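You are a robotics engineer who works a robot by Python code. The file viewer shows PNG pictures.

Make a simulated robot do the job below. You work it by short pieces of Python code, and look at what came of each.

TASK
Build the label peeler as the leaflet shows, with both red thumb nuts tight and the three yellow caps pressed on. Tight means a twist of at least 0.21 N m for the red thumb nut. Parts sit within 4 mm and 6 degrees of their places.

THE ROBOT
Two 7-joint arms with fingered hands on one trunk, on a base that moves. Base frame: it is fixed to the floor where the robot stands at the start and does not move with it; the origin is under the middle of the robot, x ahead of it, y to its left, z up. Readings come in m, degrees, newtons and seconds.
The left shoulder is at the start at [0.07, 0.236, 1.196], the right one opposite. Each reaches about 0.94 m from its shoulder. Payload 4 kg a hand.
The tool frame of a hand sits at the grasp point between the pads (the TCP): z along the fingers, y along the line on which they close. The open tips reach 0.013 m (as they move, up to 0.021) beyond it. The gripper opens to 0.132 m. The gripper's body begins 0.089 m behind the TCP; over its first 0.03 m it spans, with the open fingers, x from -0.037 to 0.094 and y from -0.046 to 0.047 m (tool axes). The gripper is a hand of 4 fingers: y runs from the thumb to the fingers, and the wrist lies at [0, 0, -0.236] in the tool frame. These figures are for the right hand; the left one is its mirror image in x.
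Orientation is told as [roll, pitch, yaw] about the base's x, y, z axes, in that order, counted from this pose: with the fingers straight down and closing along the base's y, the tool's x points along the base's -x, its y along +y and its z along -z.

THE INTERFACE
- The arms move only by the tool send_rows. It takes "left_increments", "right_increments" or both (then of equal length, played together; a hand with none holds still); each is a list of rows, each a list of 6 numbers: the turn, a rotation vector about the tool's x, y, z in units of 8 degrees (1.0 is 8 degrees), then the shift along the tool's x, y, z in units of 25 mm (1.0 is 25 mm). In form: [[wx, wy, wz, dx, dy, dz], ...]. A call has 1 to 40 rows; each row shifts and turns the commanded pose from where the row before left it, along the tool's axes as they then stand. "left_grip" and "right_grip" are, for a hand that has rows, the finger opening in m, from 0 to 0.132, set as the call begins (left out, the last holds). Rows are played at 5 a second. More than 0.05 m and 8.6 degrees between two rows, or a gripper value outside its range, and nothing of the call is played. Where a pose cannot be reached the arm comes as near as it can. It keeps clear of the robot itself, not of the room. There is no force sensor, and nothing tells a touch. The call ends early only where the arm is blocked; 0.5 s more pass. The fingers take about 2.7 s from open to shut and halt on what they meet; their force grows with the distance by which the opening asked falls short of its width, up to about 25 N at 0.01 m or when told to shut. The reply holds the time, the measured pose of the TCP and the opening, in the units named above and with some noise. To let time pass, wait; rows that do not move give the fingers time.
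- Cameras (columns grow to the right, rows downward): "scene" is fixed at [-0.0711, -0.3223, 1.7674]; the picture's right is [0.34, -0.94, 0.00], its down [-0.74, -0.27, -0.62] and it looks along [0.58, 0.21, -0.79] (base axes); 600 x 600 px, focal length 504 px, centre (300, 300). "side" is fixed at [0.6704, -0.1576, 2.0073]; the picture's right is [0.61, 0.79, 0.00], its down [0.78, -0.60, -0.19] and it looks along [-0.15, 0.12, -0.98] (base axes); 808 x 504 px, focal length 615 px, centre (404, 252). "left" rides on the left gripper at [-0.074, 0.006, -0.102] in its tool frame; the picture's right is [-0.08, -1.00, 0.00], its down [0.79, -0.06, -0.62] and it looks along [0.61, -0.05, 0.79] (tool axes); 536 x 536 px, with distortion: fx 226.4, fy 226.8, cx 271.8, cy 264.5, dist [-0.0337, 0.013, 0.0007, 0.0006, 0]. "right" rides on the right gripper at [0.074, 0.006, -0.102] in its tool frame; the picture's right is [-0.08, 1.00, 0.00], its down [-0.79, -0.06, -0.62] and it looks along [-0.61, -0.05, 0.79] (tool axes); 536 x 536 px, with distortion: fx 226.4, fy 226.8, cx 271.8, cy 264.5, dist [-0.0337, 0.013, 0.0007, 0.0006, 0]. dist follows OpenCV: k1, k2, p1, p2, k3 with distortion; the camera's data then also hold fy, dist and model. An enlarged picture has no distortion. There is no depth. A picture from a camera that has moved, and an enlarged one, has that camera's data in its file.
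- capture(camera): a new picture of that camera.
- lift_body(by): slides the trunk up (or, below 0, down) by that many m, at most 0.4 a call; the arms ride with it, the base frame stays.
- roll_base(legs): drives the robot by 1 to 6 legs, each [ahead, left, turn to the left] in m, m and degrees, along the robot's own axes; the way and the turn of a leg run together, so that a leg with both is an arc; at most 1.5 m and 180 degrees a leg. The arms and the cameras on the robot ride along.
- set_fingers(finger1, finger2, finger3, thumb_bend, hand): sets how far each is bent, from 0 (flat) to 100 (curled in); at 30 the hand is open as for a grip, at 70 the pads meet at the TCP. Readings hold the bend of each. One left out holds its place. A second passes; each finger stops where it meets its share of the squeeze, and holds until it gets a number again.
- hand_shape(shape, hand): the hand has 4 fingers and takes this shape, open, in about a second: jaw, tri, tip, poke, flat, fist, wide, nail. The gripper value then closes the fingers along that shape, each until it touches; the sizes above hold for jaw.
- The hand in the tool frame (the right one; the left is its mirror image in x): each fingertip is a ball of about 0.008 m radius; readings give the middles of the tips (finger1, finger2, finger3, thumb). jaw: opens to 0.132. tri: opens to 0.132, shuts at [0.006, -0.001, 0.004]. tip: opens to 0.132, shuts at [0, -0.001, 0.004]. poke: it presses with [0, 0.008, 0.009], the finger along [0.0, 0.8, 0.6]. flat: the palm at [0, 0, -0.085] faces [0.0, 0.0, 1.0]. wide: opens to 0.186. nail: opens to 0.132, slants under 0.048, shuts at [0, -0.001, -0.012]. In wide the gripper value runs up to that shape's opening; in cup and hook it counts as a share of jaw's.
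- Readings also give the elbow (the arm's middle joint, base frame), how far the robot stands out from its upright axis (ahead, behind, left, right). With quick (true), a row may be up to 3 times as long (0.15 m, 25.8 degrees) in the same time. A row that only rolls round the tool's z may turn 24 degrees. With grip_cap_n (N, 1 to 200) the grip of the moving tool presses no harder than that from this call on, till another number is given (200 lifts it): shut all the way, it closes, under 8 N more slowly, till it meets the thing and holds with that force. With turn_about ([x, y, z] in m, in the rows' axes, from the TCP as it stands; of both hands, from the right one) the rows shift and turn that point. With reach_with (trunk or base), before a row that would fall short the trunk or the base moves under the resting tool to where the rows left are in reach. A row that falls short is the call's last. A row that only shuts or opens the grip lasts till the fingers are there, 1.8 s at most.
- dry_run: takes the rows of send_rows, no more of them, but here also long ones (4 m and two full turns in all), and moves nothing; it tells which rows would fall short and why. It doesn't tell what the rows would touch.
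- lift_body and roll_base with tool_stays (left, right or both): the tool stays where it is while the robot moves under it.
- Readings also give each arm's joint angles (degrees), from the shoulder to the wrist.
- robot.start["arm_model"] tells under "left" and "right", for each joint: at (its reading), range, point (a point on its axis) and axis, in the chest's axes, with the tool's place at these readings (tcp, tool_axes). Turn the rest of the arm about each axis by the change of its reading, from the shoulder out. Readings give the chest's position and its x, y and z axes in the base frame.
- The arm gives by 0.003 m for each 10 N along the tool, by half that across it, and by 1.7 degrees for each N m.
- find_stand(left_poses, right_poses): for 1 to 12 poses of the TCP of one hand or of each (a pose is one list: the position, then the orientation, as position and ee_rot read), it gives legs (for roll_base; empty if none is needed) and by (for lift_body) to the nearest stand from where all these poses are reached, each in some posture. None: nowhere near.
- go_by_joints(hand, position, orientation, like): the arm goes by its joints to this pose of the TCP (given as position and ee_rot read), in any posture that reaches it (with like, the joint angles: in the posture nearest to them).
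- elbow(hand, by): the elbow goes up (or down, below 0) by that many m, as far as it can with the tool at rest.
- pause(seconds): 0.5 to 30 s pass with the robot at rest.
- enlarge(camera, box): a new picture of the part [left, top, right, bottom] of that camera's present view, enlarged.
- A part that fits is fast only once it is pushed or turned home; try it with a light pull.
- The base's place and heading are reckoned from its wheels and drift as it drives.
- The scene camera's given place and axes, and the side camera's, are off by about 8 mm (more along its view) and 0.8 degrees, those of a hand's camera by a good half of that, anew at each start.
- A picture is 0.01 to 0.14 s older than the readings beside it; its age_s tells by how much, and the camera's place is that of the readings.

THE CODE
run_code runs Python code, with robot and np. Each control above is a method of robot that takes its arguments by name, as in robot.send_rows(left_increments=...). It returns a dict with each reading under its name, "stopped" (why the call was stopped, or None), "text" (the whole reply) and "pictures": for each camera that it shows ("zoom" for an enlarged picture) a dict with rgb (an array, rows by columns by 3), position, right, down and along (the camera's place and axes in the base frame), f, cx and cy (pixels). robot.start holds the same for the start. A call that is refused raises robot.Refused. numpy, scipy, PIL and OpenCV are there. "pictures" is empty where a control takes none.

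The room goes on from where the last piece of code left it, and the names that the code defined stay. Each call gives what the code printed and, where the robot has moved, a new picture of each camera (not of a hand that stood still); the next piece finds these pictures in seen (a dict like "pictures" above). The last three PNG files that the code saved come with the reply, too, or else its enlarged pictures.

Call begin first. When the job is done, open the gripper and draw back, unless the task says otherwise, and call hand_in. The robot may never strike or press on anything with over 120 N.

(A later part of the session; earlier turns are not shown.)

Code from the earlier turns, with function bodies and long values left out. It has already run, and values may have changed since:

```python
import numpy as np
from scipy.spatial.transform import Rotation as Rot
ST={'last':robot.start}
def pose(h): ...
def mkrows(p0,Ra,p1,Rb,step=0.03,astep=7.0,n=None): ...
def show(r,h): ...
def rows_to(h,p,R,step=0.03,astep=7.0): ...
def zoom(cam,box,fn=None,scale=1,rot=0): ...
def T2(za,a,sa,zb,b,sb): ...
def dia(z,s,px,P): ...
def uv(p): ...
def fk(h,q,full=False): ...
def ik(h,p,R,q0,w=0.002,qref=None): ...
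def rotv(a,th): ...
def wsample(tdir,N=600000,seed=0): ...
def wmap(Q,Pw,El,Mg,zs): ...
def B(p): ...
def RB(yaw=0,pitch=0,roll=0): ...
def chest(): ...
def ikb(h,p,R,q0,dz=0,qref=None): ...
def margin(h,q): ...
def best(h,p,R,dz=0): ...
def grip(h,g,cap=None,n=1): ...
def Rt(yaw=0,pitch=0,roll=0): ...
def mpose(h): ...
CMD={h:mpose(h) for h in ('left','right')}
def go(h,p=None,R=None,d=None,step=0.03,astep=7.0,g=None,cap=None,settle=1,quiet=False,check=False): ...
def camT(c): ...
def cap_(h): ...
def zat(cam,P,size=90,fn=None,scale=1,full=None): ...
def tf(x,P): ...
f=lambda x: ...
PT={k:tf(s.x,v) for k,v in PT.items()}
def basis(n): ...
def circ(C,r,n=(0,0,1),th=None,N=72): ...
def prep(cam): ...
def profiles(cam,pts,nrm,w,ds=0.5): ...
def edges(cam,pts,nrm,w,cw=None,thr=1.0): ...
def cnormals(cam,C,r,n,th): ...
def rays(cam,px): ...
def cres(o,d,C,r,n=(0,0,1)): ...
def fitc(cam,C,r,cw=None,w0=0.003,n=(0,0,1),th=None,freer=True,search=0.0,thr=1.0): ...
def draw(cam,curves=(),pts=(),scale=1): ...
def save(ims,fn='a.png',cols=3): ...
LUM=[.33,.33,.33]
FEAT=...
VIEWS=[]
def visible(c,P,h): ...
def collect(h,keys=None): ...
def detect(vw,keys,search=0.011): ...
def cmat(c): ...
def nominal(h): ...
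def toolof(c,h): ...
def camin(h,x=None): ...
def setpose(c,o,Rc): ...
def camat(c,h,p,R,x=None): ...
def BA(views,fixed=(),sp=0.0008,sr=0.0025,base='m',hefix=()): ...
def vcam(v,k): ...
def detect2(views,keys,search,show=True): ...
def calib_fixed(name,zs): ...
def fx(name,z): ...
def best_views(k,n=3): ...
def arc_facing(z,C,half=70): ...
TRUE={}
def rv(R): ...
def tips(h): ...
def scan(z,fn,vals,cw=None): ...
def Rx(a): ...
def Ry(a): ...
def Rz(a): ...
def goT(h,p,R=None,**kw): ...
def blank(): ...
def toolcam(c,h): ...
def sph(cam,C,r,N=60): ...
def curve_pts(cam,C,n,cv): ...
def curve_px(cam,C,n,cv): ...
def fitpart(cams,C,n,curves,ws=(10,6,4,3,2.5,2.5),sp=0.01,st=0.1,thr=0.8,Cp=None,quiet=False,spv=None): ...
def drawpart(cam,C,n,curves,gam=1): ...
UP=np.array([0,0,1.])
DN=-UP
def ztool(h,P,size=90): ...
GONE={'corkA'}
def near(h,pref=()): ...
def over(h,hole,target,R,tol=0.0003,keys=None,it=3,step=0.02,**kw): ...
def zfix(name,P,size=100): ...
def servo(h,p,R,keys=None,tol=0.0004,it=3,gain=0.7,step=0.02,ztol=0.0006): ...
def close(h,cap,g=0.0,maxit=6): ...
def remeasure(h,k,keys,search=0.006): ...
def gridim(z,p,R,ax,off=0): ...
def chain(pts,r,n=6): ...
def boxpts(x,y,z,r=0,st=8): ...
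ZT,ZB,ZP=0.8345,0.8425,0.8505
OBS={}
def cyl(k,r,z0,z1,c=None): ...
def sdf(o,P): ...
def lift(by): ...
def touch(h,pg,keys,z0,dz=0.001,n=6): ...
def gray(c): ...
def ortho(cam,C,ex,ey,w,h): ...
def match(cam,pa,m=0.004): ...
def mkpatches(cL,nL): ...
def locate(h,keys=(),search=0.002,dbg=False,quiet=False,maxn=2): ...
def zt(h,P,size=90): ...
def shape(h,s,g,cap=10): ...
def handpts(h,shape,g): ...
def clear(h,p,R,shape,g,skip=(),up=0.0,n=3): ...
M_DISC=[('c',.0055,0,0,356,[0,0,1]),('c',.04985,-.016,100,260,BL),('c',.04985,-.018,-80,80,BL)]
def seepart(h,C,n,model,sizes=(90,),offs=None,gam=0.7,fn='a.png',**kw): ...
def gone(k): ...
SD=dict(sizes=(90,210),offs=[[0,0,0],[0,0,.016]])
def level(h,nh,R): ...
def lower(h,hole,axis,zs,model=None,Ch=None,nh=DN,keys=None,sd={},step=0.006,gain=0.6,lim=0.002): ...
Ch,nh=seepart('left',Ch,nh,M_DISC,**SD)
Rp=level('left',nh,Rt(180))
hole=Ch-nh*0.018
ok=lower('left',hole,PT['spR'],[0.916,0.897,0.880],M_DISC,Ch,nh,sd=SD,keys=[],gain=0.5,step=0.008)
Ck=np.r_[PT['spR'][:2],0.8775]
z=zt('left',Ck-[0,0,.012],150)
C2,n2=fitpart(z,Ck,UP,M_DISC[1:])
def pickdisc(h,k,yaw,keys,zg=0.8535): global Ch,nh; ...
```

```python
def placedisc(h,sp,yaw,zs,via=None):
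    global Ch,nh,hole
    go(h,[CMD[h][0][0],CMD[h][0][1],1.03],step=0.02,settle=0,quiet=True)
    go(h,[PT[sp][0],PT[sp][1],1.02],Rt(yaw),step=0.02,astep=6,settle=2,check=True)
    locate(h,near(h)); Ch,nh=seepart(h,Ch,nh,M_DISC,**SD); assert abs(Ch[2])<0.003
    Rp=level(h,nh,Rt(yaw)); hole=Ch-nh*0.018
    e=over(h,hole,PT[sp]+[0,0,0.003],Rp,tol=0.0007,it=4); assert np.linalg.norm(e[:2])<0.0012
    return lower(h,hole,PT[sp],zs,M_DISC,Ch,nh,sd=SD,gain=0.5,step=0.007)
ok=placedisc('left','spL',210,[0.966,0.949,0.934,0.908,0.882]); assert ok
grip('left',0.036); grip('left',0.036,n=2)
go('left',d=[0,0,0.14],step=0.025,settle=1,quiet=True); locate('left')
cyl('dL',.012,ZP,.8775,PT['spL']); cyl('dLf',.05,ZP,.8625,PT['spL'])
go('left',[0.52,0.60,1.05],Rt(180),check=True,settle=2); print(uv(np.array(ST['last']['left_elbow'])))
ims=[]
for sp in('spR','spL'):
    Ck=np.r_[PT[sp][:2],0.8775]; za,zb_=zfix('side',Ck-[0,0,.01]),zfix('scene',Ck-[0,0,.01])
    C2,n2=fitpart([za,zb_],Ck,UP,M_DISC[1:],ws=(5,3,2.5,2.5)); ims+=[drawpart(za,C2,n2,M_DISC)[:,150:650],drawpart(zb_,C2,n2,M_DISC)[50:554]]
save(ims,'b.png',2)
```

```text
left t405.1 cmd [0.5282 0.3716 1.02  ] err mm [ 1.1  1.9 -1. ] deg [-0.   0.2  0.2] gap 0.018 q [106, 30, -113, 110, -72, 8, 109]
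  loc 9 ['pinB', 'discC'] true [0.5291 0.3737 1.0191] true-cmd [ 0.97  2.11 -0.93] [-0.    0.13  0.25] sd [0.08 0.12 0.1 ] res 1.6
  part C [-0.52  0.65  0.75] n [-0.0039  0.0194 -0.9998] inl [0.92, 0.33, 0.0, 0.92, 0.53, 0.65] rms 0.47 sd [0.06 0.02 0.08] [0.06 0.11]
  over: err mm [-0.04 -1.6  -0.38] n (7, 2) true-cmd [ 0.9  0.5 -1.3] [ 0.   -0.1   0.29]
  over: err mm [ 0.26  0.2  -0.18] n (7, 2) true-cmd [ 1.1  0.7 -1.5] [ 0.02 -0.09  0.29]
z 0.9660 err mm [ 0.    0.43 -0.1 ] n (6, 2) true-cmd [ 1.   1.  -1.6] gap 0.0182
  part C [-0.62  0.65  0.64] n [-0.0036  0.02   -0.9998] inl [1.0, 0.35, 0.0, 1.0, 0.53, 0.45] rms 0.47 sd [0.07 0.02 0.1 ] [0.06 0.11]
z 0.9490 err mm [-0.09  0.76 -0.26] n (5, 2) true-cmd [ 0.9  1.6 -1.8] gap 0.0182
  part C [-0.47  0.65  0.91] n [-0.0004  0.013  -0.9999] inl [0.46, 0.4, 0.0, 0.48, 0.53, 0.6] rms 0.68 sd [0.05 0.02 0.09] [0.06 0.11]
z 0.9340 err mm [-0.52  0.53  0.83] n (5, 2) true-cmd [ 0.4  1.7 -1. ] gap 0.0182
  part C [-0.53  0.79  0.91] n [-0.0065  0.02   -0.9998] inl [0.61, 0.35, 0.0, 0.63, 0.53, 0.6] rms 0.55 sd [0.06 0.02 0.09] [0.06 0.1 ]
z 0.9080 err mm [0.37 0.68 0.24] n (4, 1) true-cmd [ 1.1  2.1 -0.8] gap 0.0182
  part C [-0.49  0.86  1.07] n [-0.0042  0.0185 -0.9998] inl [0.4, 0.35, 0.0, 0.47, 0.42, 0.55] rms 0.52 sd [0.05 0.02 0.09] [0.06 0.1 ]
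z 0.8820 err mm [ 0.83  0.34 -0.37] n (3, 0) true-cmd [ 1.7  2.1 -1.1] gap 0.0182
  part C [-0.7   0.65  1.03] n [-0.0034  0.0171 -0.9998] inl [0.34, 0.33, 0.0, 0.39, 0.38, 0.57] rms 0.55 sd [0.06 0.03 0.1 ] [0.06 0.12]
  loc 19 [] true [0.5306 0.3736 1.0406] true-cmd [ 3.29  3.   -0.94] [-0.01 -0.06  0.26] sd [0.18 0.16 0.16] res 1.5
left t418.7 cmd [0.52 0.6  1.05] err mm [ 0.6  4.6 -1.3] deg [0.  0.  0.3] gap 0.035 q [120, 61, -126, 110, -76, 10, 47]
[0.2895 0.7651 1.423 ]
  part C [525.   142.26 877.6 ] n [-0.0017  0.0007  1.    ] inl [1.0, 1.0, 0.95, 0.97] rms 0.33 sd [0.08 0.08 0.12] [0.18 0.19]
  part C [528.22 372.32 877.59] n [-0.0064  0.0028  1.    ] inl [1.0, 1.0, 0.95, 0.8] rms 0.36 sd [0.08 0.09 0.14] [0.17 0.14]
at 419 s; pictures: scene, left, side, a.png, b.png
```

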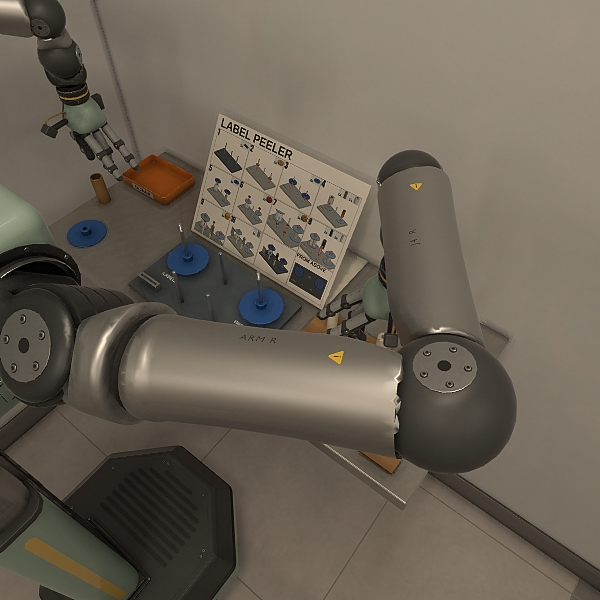

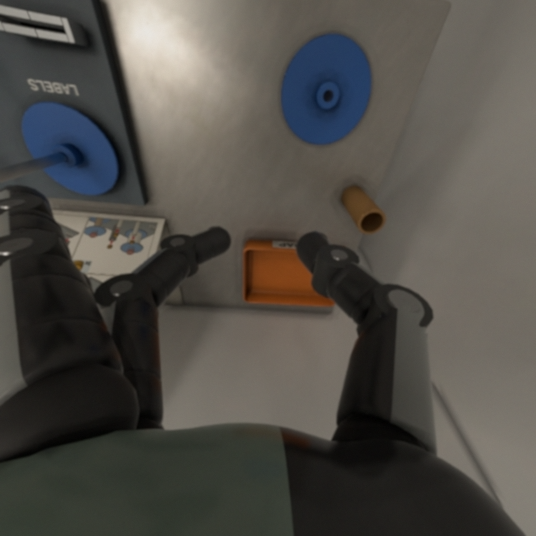

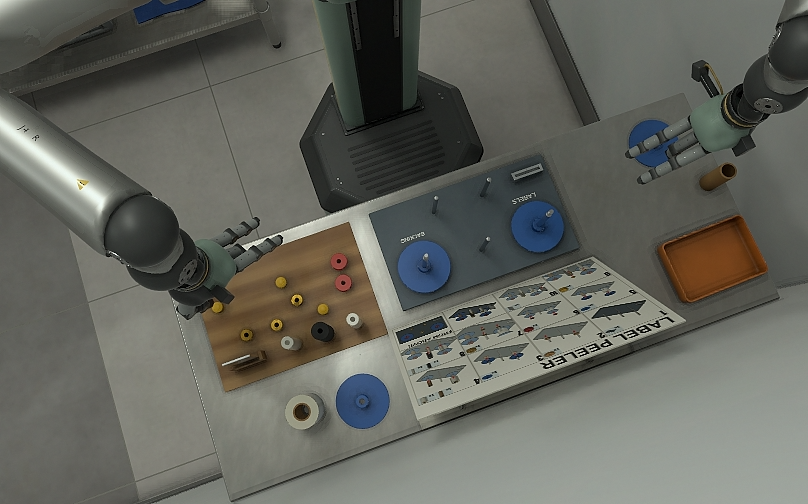

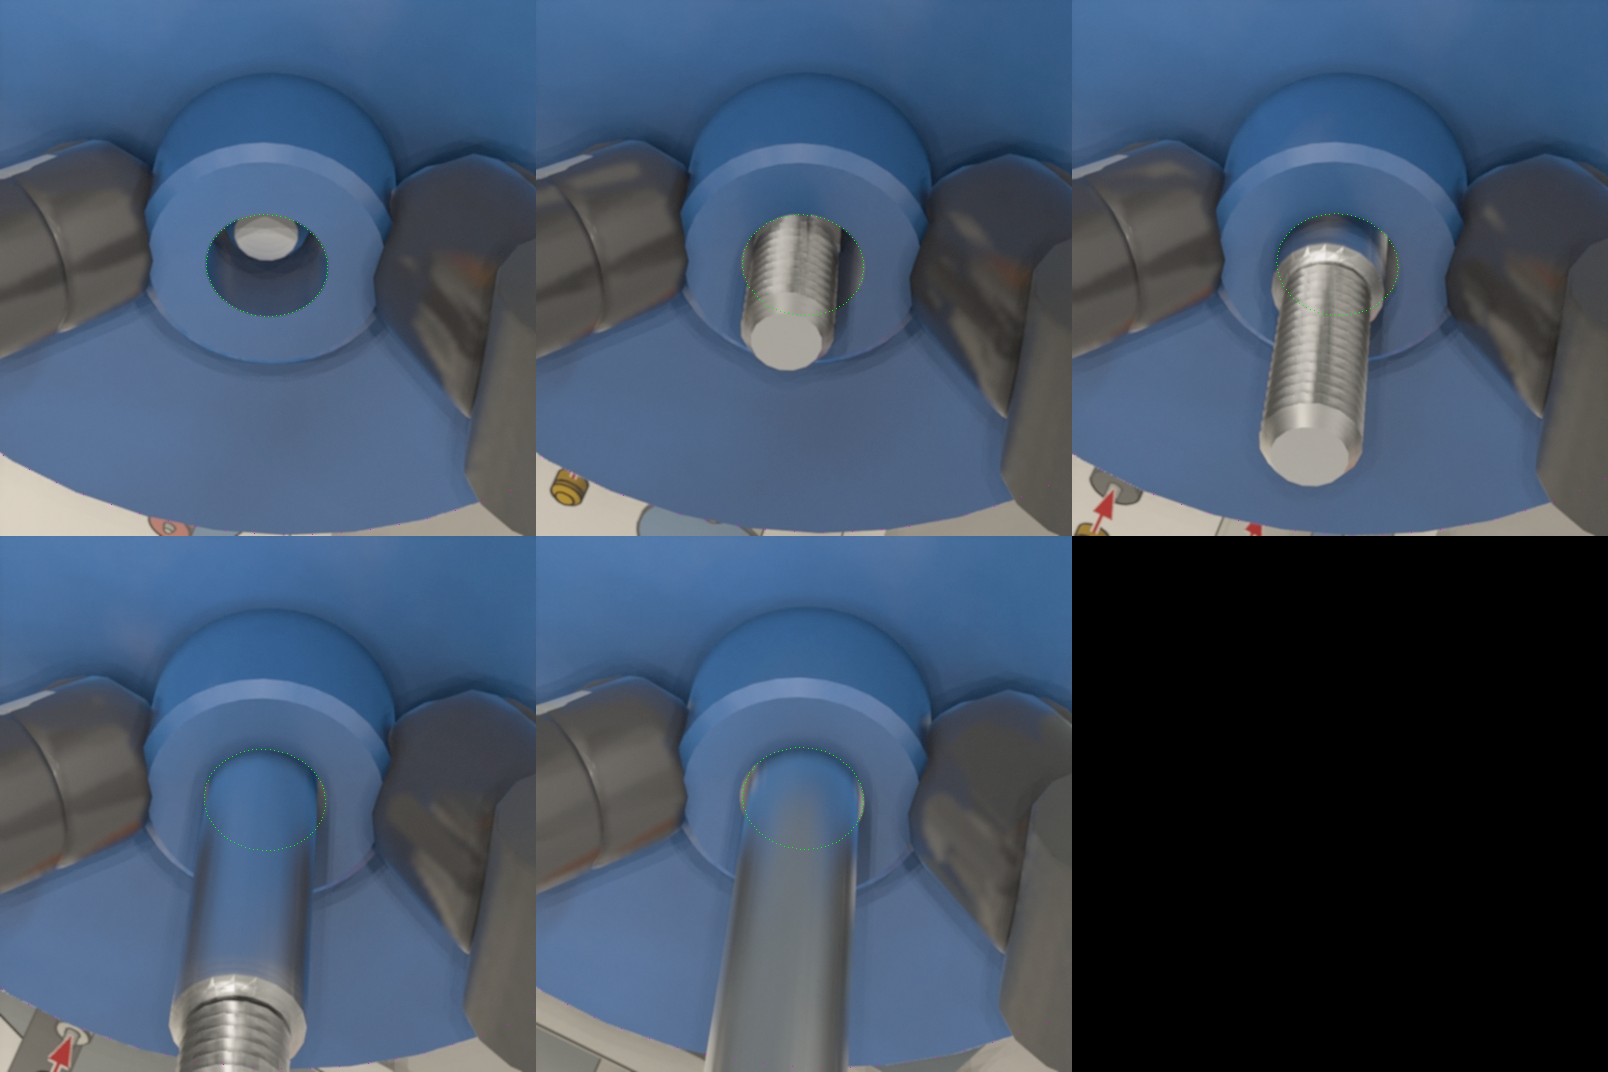

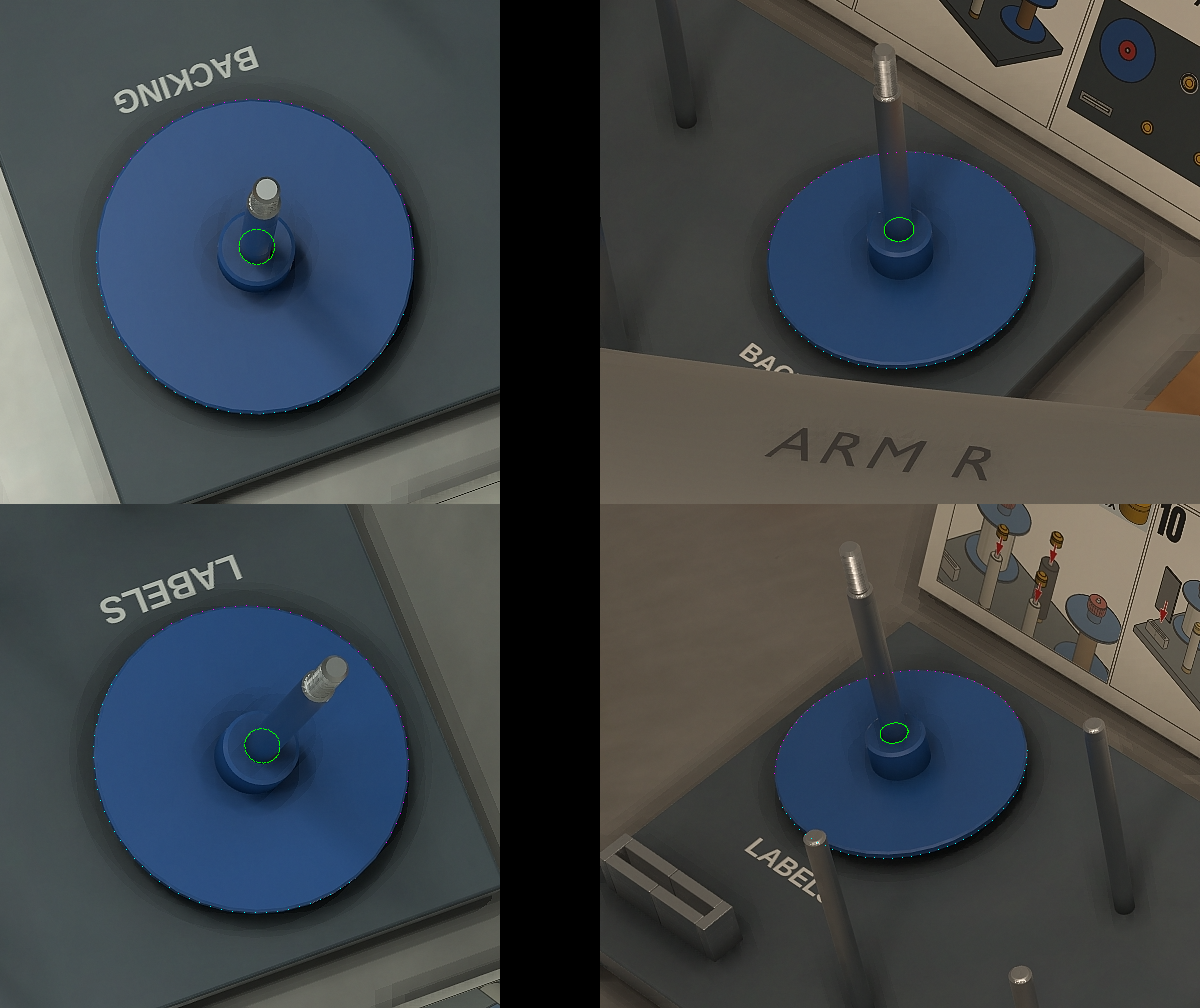

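```python
C=PT['core']; Rg=Rt(180); print(clear('left',np.r_[C[:2],0.906],Rg,'tip',0.046,skip=('core',),up=0.1))
go('left',[C[0],C[1],1.0],Rg,check=True,settle=1,g=0.046); print(uv(np.array(ST['last']['left_elbow'])))
go('left',[C[0],C[1],0.945],Rg,check=True,settle=2); print(uv(np.array(ST['last']['left_elbow'])))
KD=['core','discC']; locate('left',KD)
z=zt('left',C-[0,0,.03],130); a=arc_facing(z,C,70)
print('ri',scan(z,lambda x:(C,x,np.linspace(0,6.28,60)),np.arange(.011,.014,.00005)),'ro',scan(z,lambda x:(C,x,a+np.pi),np.arange(.014,.018,.00005)),'ro near',scan(z,lambda x:(C,x,a),np.arange(.014,.018,.00005)),'len',scan(z,lambda x:(C-[0,0,x],.0155,a),np.arange(.07,.09,.0001)))
M_CORE=[('c',.0128,0,0,356,LUM),('c',.0155,0,100,260,None),('c',.0155,-.08,-70,70,None),('l',.0155,-.078,-.002,1,None),('l',.0155,-.078,-.002,-1,None)]
print(C*1e3); C2,n2=fitpart(z,C,UP,M_CORE); save([drawpart(z,C2,n2,M_CORE,.7)])
```

```text
[('tray', 55.3), ('discCf', 67.7), ('discC', 84.1)]
left t420.7 cmd [0.5621 0.7284 1.    ] err mm [-0.1  1.3  1. ] deg [0.  0.  0.3] gap 0.0447 q [113, 63, -130, 87, -72, 11, 23]
[0.2844 0.7738 1.3938]
left t421.7 cmd [0.5621 0.7284 0.945 ] err mm [-1.2  1.7 -0.3] deg [0.  0.  0.3] gap 0.0447 q [103, 62, -127, 84, -66, 9, 22]
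[0.2986 0.7703 1.3666]
  loc 0 ['core'] true [0.5609 0.7293 0.9446] true-cmd [-1.19  0.99 -0.39] [0.02 0.12 0.33] sd [0.5  0.04 0.93] res 0.0
ri [(0.0126, 41.6), (0.01365, 0.7)] ro [(0.01575, 14.2), (0.01685, 1.1), (0.0142, 1.0)] ro near [(0.0161, 13.6), (0.01555, 5.6), (0.01745, 1.8)] len [(0.0821, 11.7), (0.0783, 7.7)]
[562.126  728.3527 914.565 ]
  part C [561.69 728.03 915.28] n [ 0.0034 -0.0014  1.    ] inl [0.42, 0.62, 0.89, 1.0, 0.05] rms 0.57 sd [0.14 0.03 0.22] [0.09 0.05]
at 422 s; pictures: scene, left, side, a.png
```

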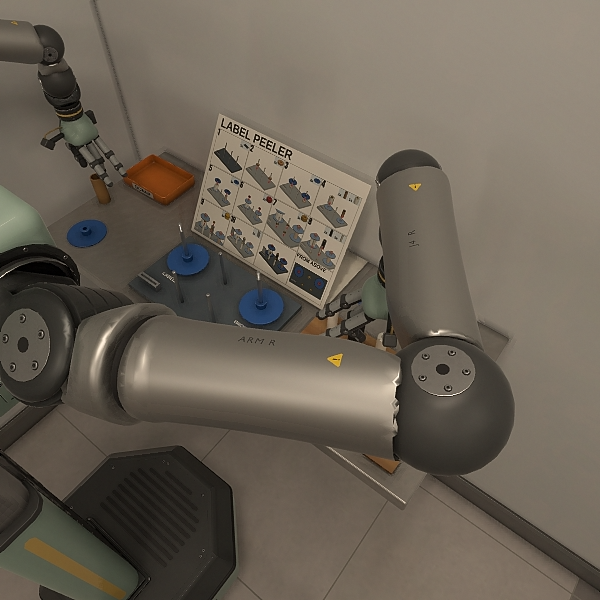

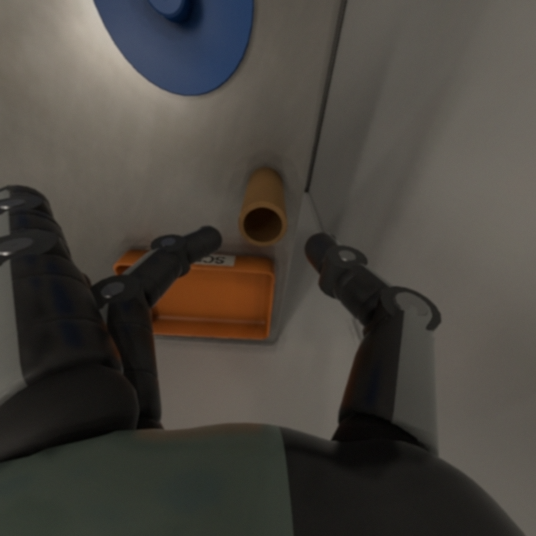

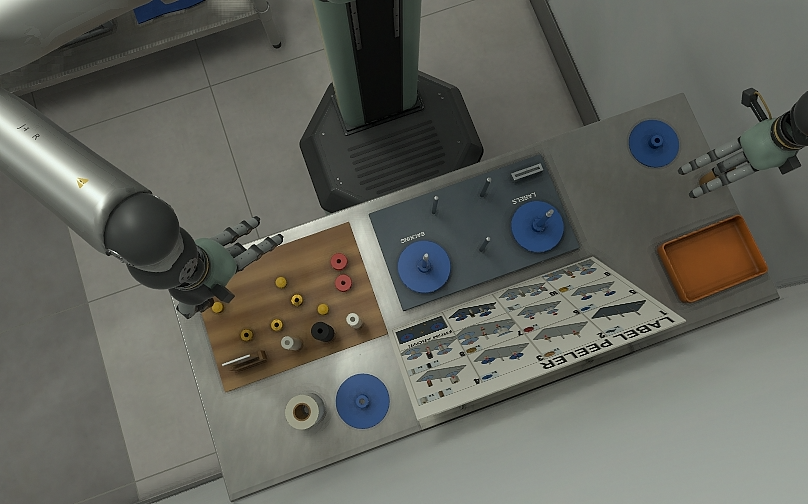

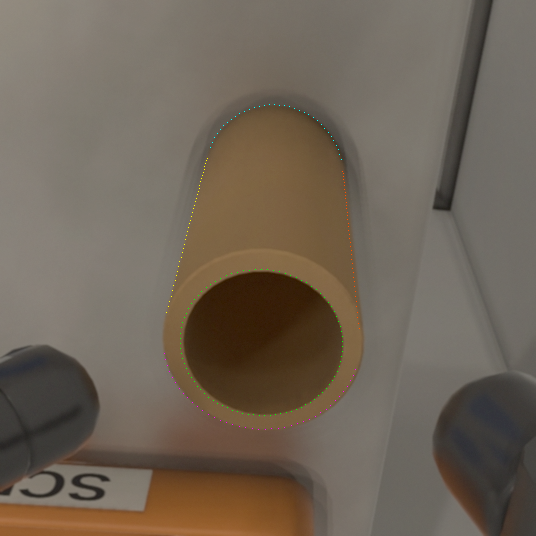

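```python
print([round(fitc(vcam(v,'core'),PT['core'],.0127,LUM,w0=.0008)['r'],5) for v in VIEWS if 'core' in v['obs']])
FEAT['core']=(.0127,LUM);FEAT['roll']=(.0127,LUM)
M_CORE=[('c',.0127,0,0,356,LUM),('c',.016,-.0004,100,260,None),('c',.016,-.08,-70,70,None),('l',.016,-.078,-.002,1,None),('l',.016,-.078,-.002,-1,None)]
SC=dict(sizes=(130,),offs=[[0,0,.028]])
p,R=TRUE['left']; Ch,nh=seepart('left',R.T@(C-p),DN,M_CORE,**SC)
def relservo(h,Ch,nh,target,model,sd,tol=0.0005,it=3,step=0.01,**kw):
    target=np.array(target,float)
    for i in range(it):
        go(h,d=CMD[h][1]@(Ch-target)*(1 if i==0 else 0.7),step=step,settle=2,quiet=True)
        Ch,nh=seepart(h,target if i==0 else Ch+(target-Ch)*0.7,nh,model,ws=(22,14,8,4,3,2.5),**sd,**kw)
        if np.linalg.norm((Ch-target)[:2])<tol and abs((Ch-target)[2])<0.001: break
    return Ch,nh
Ch,nh=relservo('left',Ch,nh,[0,-0.0003,-0.008],M_CORE,SC)
close('left',3.5); gone('core')
Ch,nh=seepart('left',Ch,nh,M_CORE,fn='b.png',**SC)
go('left',d=[0,0,0.016],step=0.008,settle=2,quiet=True)
Ch,nh=seepart('left',Ch,nh,M_CORE,**SC)
```

```text
[np.float64(0.01262), np.float64(0.01256), np.float64(0.01254), np.float64(0.01259), np.float64(0.01255)]
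  part C [ 1.68  1.01 30.86] n [ 0.0001  0.0005 -1.    ] inl [1.0, 1.0, 0.91, 1.0, 0.82] rms 0.26 sd [0.07 0.02 0.13] [0.05 0.04]
  part C [ 0.14 -1.11 -8.42] n [-0.0004  0.0003 -1.    ] inl [1.0, 1.0, 0.86, 1.0, 0.97] rms 0.22 sd [0.05 0.02 0.07] [0.04 0.03]
  part C [-0.39 -0.12 -8.39] n [-0.0006  0.0003 -1.    ] inl [1.0, 0.97, 0.83, 1.0, 0.95] rms 0.23 sd [0.05 0.02 0.07] [0.04 0.03]
  closed after 3 gap 0.0241 [[-0.0223, 0.0893, -0.0013], [0.0001, 0.0227, 0.0057], [0.0227, 0.0896, -0.0017], [-0.0005, -0.0233, 0.0046]]
  part C [-0.19 -0.06 -8.04] n [ 0.0001  0.0053 -1.    ] inl [1.0, 0.97, 0.89, 1.0, 0.78] rms 0.35 sd [0.06 0.02 0.08] [0.05 0.04]
  part C [-0.18 -0.02 -7.91] n [-0.0015  0.0048 -1.    ] inl [1.0, 0.88, 1.0, 1.0, 0.97] rms 0.34 sd [0.06 0.02 0.08] [0.05 0.03]
at 428 s; pictures: scene, left, side, b.png, a.png
```

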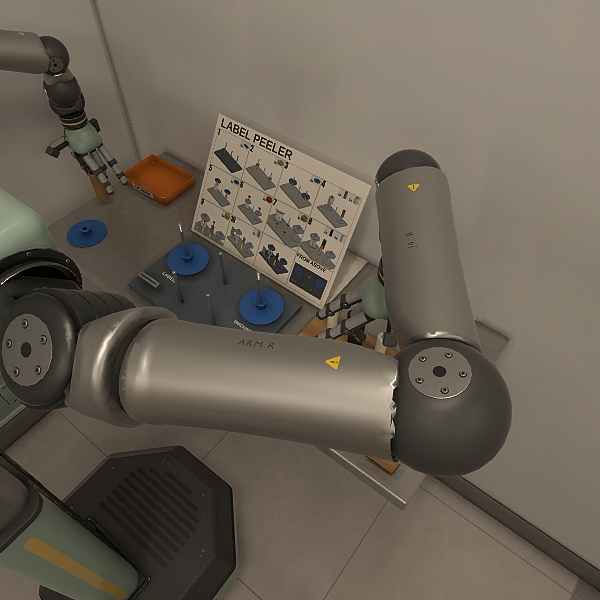

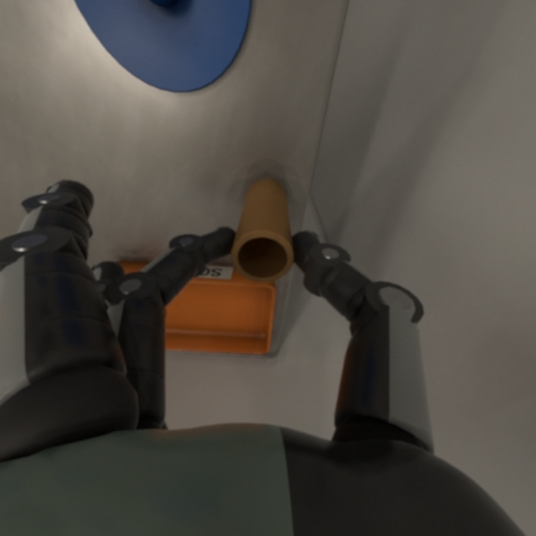

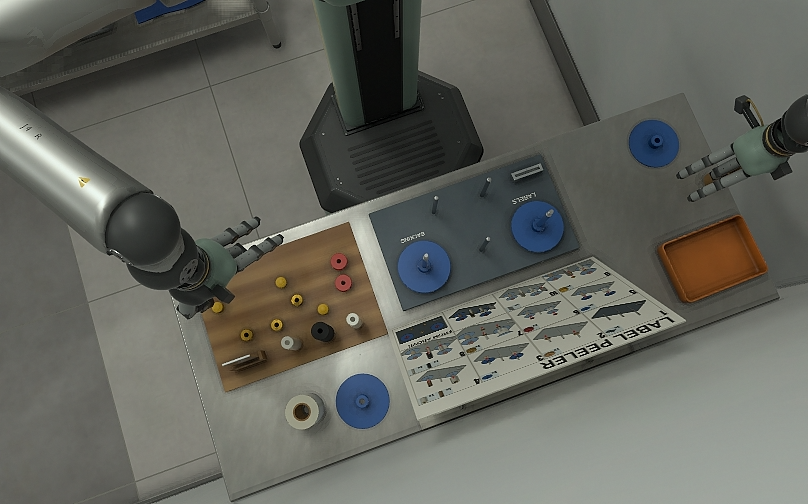

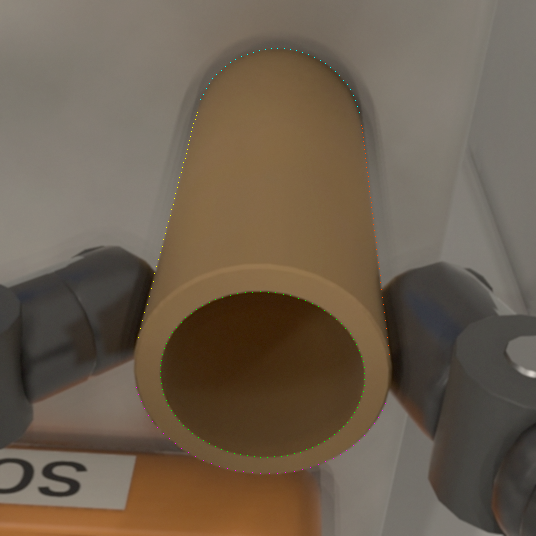

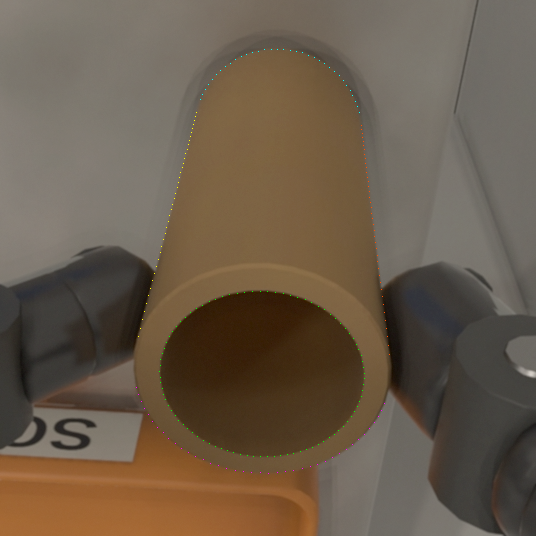

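```python
def refine_model(cams,C,n,model,span=0.0008,which=None):
    out=[]
    for i,cv in enumerate(model):
        best=[]
        for cam in cams:
            rs=[]
            p,nr=curve_px(cam,C,n,cv); e,ok,s_=edges(cam,p,nr,5,cv[-1],0.8)
            cv2_=list(cv); j=1 if (which is None or which[i]=='r') else 2; cv2_[j]+=1e-4
            p2,_=curve_px(cam,C,n,tuple(cv2_)); k=((p2-p)*nr).sum(1)/1e-4
            if ok.sum()>8: best.append(np.median((((e-p)*nr).sum(1)/k)[ok]))
        print('  curve',i,cv[:3],'delta mm',np.round(np.array(best)*1e3,2))
cams=[vcam(v,'core') for v in VIEWS if 'core' in v['obs']]
refine_model(cams,PT['core'],UP,M_CORE,which='rrzrr')
go('left',[0.55,0.68,1.075],step=0.02,settle=0,quiet=True)
go('left',[PT['spR'][0],PT['spR'][1],1.075],Rt(180),step=0.02,settle=2,check=True)
locate('left',near('left')); Ch,nh=seepart('left',Ch,nh,M_CORE,**SC)
```

```text
curve 0 ('c', 0.0127, 0) delta mm [-0.09 -0.14 -0.16 -0.11 -0.15]
  curve 1 ('c', 0.016, -0.0004) delta mm [-0.05 -0.05 -0.05 -0.07 -0.05]
  curve 2 ('c', 0.016, -0.08) delta mm [ 0.3   0.08  0.11 -0.01]
  curve 3 ('l', 0.016, -0.078) delta mm [-0.03 -0.08 -0.14 -0.06 -0.05]
  curve 4 ('l', 0.016, -0.078) delta mm [-0.08 -0.08 -0.05 -0.05 -0.1 ]
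left t436.9 cmd [0.5247 0.1418 1.075 ] err mm [ 2.3  2.  -0.5] deg [-0.2 -0.   0.3] gap 0.024 q [113, -5, -110, 87, -69, 24, 93]
  loc 38 ['pinR'] true [0.5271 0.1448 1.0747] true-cmd [ 2.42  3.   -0.34] [-0.17 -0.13  0.36] sd [0.11 0.08 0.11] res 2.0
  part C [ 0.08  0.04 -7.85] n [-0.0014  0.0071 -1.    ] inl [1.0, 0.95, 0.97, 0.95, 0.97] rms 0.36 sd [0.06 0.02 0.07] [0.05 0.03]
at 437 s; pictures: scene, left, side, a.png
```

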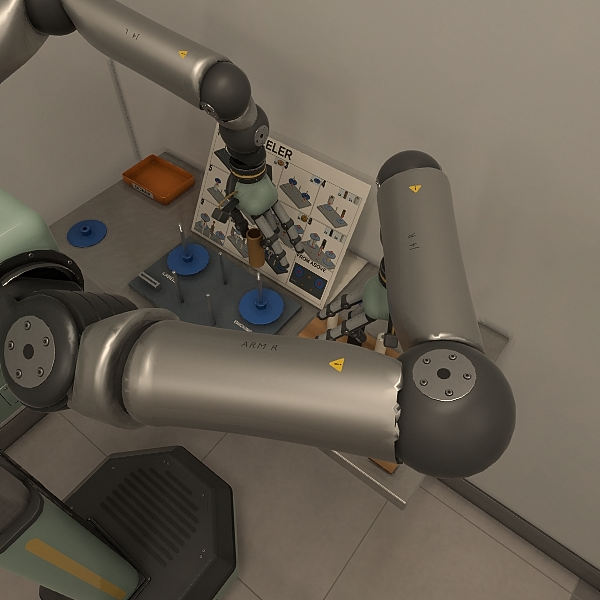

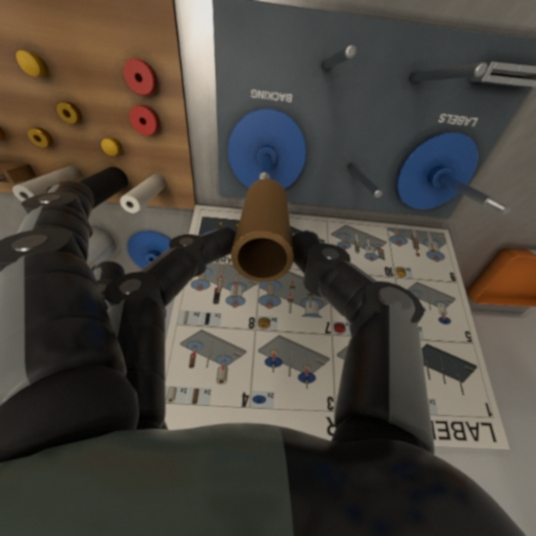

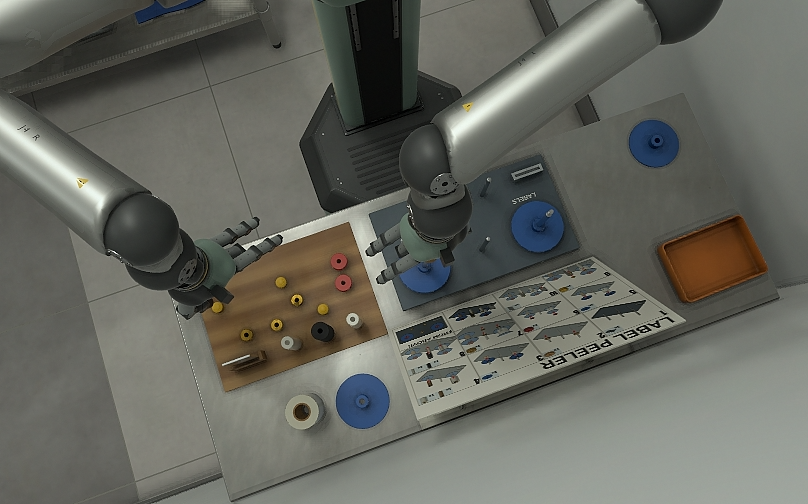

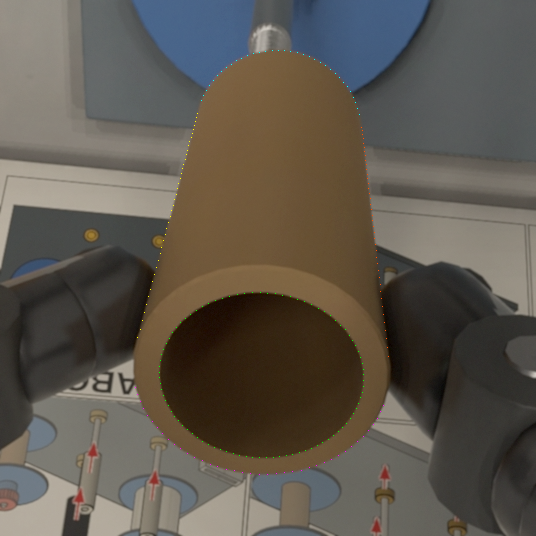

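```python
M_CORE=[('c',.01258,0,0,356,LUM),('c',.01595,-.0004,100,260,None),('c',.01594,-.0799,-70,70,None),('l',.01594,-.078,-.002,1,None),('l',.01594,-.078,-.002,-1,None)]
Ch,nh=seepart('left',Ch,nh,M_CORE,**SC)
Rp=level('left',nh,Rt(180)); hole=Ch-nh*0.08; ax=np.array([0.5249,0.1421,0.8776])
over('left',hole,np.r_[ax[:2],0.95],Rp,tol=0.002,it=1,step=0.012)
over('left',hole,np.r_[ax[:2],0.89],Rp,tol=0.002,it=1,step=0.012)
Ch,nh=seepart('left',Ch,nh,M_CORE,**SC); hole=Ch-nh*0.08
over('left',hole,ax+[0,0,0.002],Rp,tol=0.0006,it=4,step=0.006)
ok=lower('left',hole,ax,[0.874,0.867,0.8632],M_CORE,Ch,nh,sd=SC,gain=0.5,step=0.004)
```

```text
part C [-0.37  0.04 -8.42] n [-0.0039  0.007  -1.    ] inl [1.0, 0.97, 0.97, 0.97, 0.93] rms 0.40 sd [0.06 0.02 0.08] [0.04 0.03]
  over: err mm [ 1.46 -0.21 -0.75] n (34, 1) true-cmd [ 4.1  2.7 -1.1] [-0.09  0.04  0.36]
  over: err mm [-1.74 -0.18  1.44] n (24, 1) true-cmd [2.4 2.6 0.4] [-0.14  0.04  0.33]
  part C [-0.39  0.04 -8.49] n [-0.0031  0.0072 -1.    ] inl [0.98, 0.93, 1.0, 1.0, 0.9] rms 0.38 sd [0.07 0.02 0.08] [0.05 0.03]
  over: err mm [ 0.75  1.21 -1.18] n (20, 1) true-cmd [ 3.1  3.8 -0.8] [-0.11  0.02  0.34]
  over: err mm [ 0.19 -0.16  0.73] n (21, 1) true-cmd [ 3.3  3.6 -0.1] [-0.14  0.02  0.33]
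z 0.8740 err mm [ 0.59 -0.3  -0.06] n (19, 1) true-cmd [ 3.7  3.4 -0.2] gap 0.024
  part C [-0.38  0.05 -8.39] n [-0.004   0.0076 -1.    ] inl [0.88, 0.82, 1.0, 1.0, 0.78] rms 0.40 sd [0.06 0.02 0.08] [0.04 0.03]
z 0.8670 err mm [-0.09  0.27 -0.15] n (16, 1) true-cmd [ 3.4  3.8 -0.3] gap 0.024
  part C [-0.36  0.04 -8.4 ] n [-0.0027  0.0074 -1.    ] inl [0.87, 0.88, 1.0, 1.0, 0.88] rms 0.36 sd [0.06 0.02 0.08] [0.04 0.03]
z 0.8632 err mm [-0.57  0.58 -0.6 ] n (14, 1) true-cmd [ 2.9  4.3 -0.9] gap 0.024
  part C [-0.38  0.04 -8.39] n [-0.0047  0.0074 -1.    ] inl [0.85, 0.8, 1.0, 1.0, 0.93] rms 0.36 sd [0.06 0.02 0.08] [0.04 0.03]
at 444 s; pictures: scene, left, side, a.png
```

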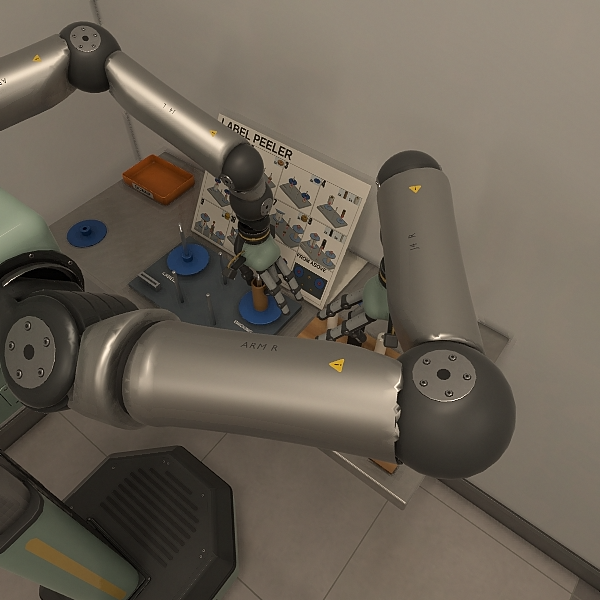

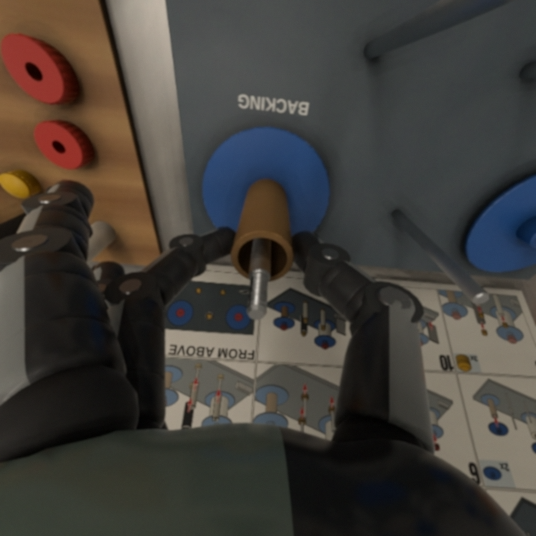

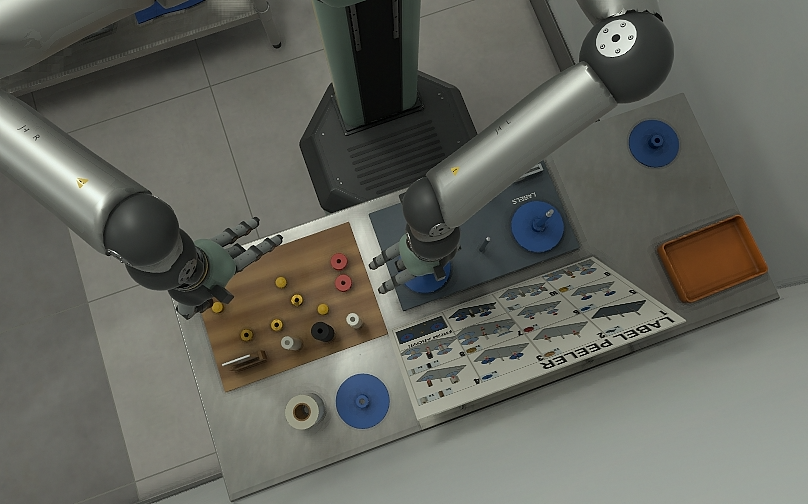

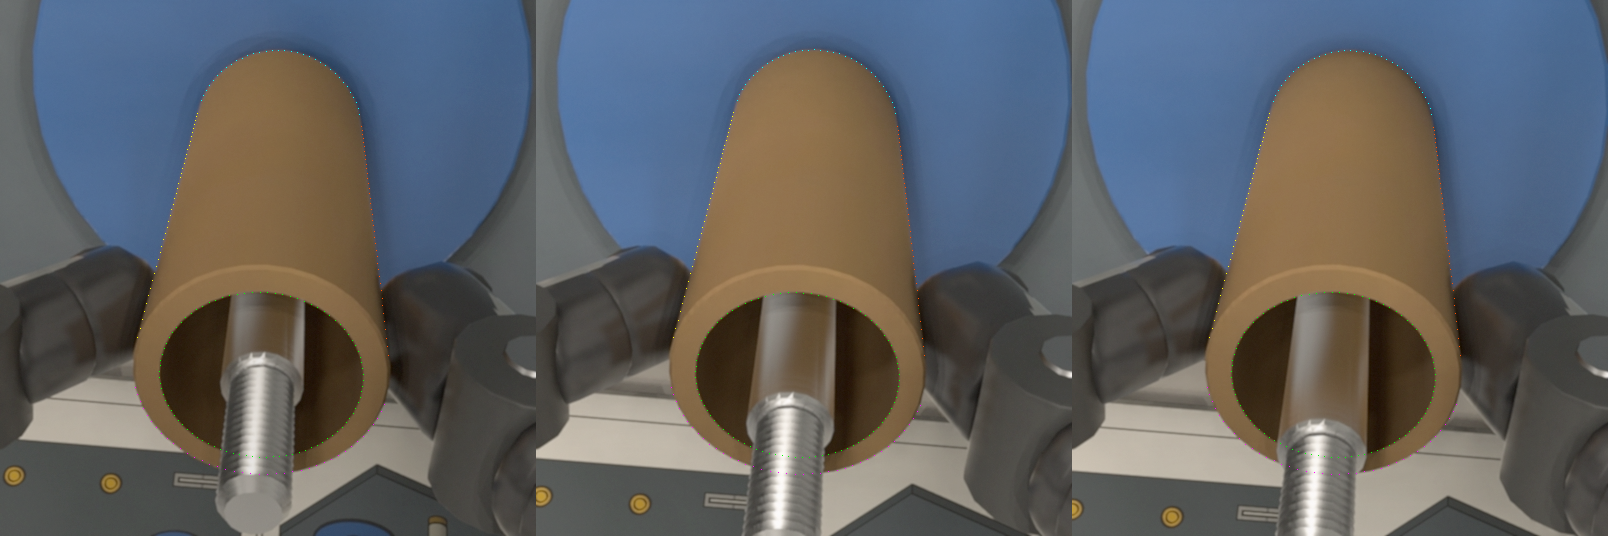

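```python
grip('left',0.046); grip('left',0.046,n=2)
go('left',d=[0,0,0.11],step=0.02,settle=1,quiet=True); locate('left')
Ck=np.r_[ax[:2],0.9426]; z=zt('left',Ck-[0,0,.03],110); C2,n2=fitpart(z,Ck,UP,M_CORE); save([drawpart(z,C2,n2,M_CORE)],'b.png')
cyl('coreR',.016,ZP,.9426,PT['spR'])
go('left',[0.48,0.60,1.08],Rt(180),check=True,settle=0,quiet=True)
shape('right','jaw',0.08)
C=PT['roll']
for yaw in range(-30,100,15): print(yaw,clear('right',np.r_[C[:2],0.895],Rt(yaw),'jaw',0.08,skip=('roll',),up=0.1))
go('right',[C[0],C[1],1.02],Rt(0),check=True,settle=0)
go('right',[C[0],C[1],0.96],Rt(0),check=True,settle=2)
locate('right',['whB','discD','blk','whA'],maxn=3)
za=zt('right',C-[0,0,.025],170); zb_=zfix('side',C); zs_=zfix('scene',C)
save([draw(za,[circ(C,.0126),circ(C,.03)]),draw(zb_,[circ(C,.0126),circ(C,.03)])[:,150:650],draw(zs_,[circ(C,.0126),circ(C,.03)])])
```

```text
loc 42 [] true [0.5249 0.1413 1.0454] true-cmd [2.83 2.96 0.41] [-0.17 -0.05  0.34] sd [0.13 0.12 0.12] res 1.4
  part C [524.58 142.78 942.46] n [-0.0013 -0.      1.    ] inl [0.89, 0.8, 1.0, 1.0, 1.0] rms 0.20 sd [0.08 0.02 0.23] [0.05 0.04]
-30 [('discD', 43.5), ('discDf', 43.8), ('board', 63.9)]
-15 [('discDf', 43.9), ('discD', 46.5), ('whB', 67.0)]
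0 [('discDf', 43.8), ('discD', 44.8), ('board', 65.8)]
15 [('discD', 42.8), ('discDf', 43.8), ('blk', 56.3)]
30 [('discDf', 43.8), ('discD', 46.1), ('blk', 47.9)]
45 [('whB', 38.4), ('discDf', 45.2), ('board', 47.6)]
60 [('whB', 31.9), ('board', 46.2), ('discDf', 49.4)]
75 [('whB', 35.2), ('board', 46.5), ('blk', 46.8)]
90 [('whB', 35.0), ('peel', 48.3), ('board', 48.8)]
right t458.0 cmd [ 0.6951 -0.1499  1.02  ] err mm [4.  0.5 2.7] deg [ 0.1 -0.1  0.3] gap 0.0797 q [105, 32, -129, 56, -71, 27, 24]
right t458.9 cmd [ 0.6951 -0.1499  0.96  ] err mm [4.3 2.1 3.4] deg [ 0.  -0.2  0.3] gap 0.0797 q [98, 32, -128, 54, -66, 25, 25]
  loc 0 [] true [ 0.6995 -0.1477  0.9635] true-cmd [4.37 2.21 3.46] [ 0.06 -0.27  0.37] sd [1. 1. 1.] res -1.0
at 459 s; pictures: scene, right, left, side, b.png, a.png
```

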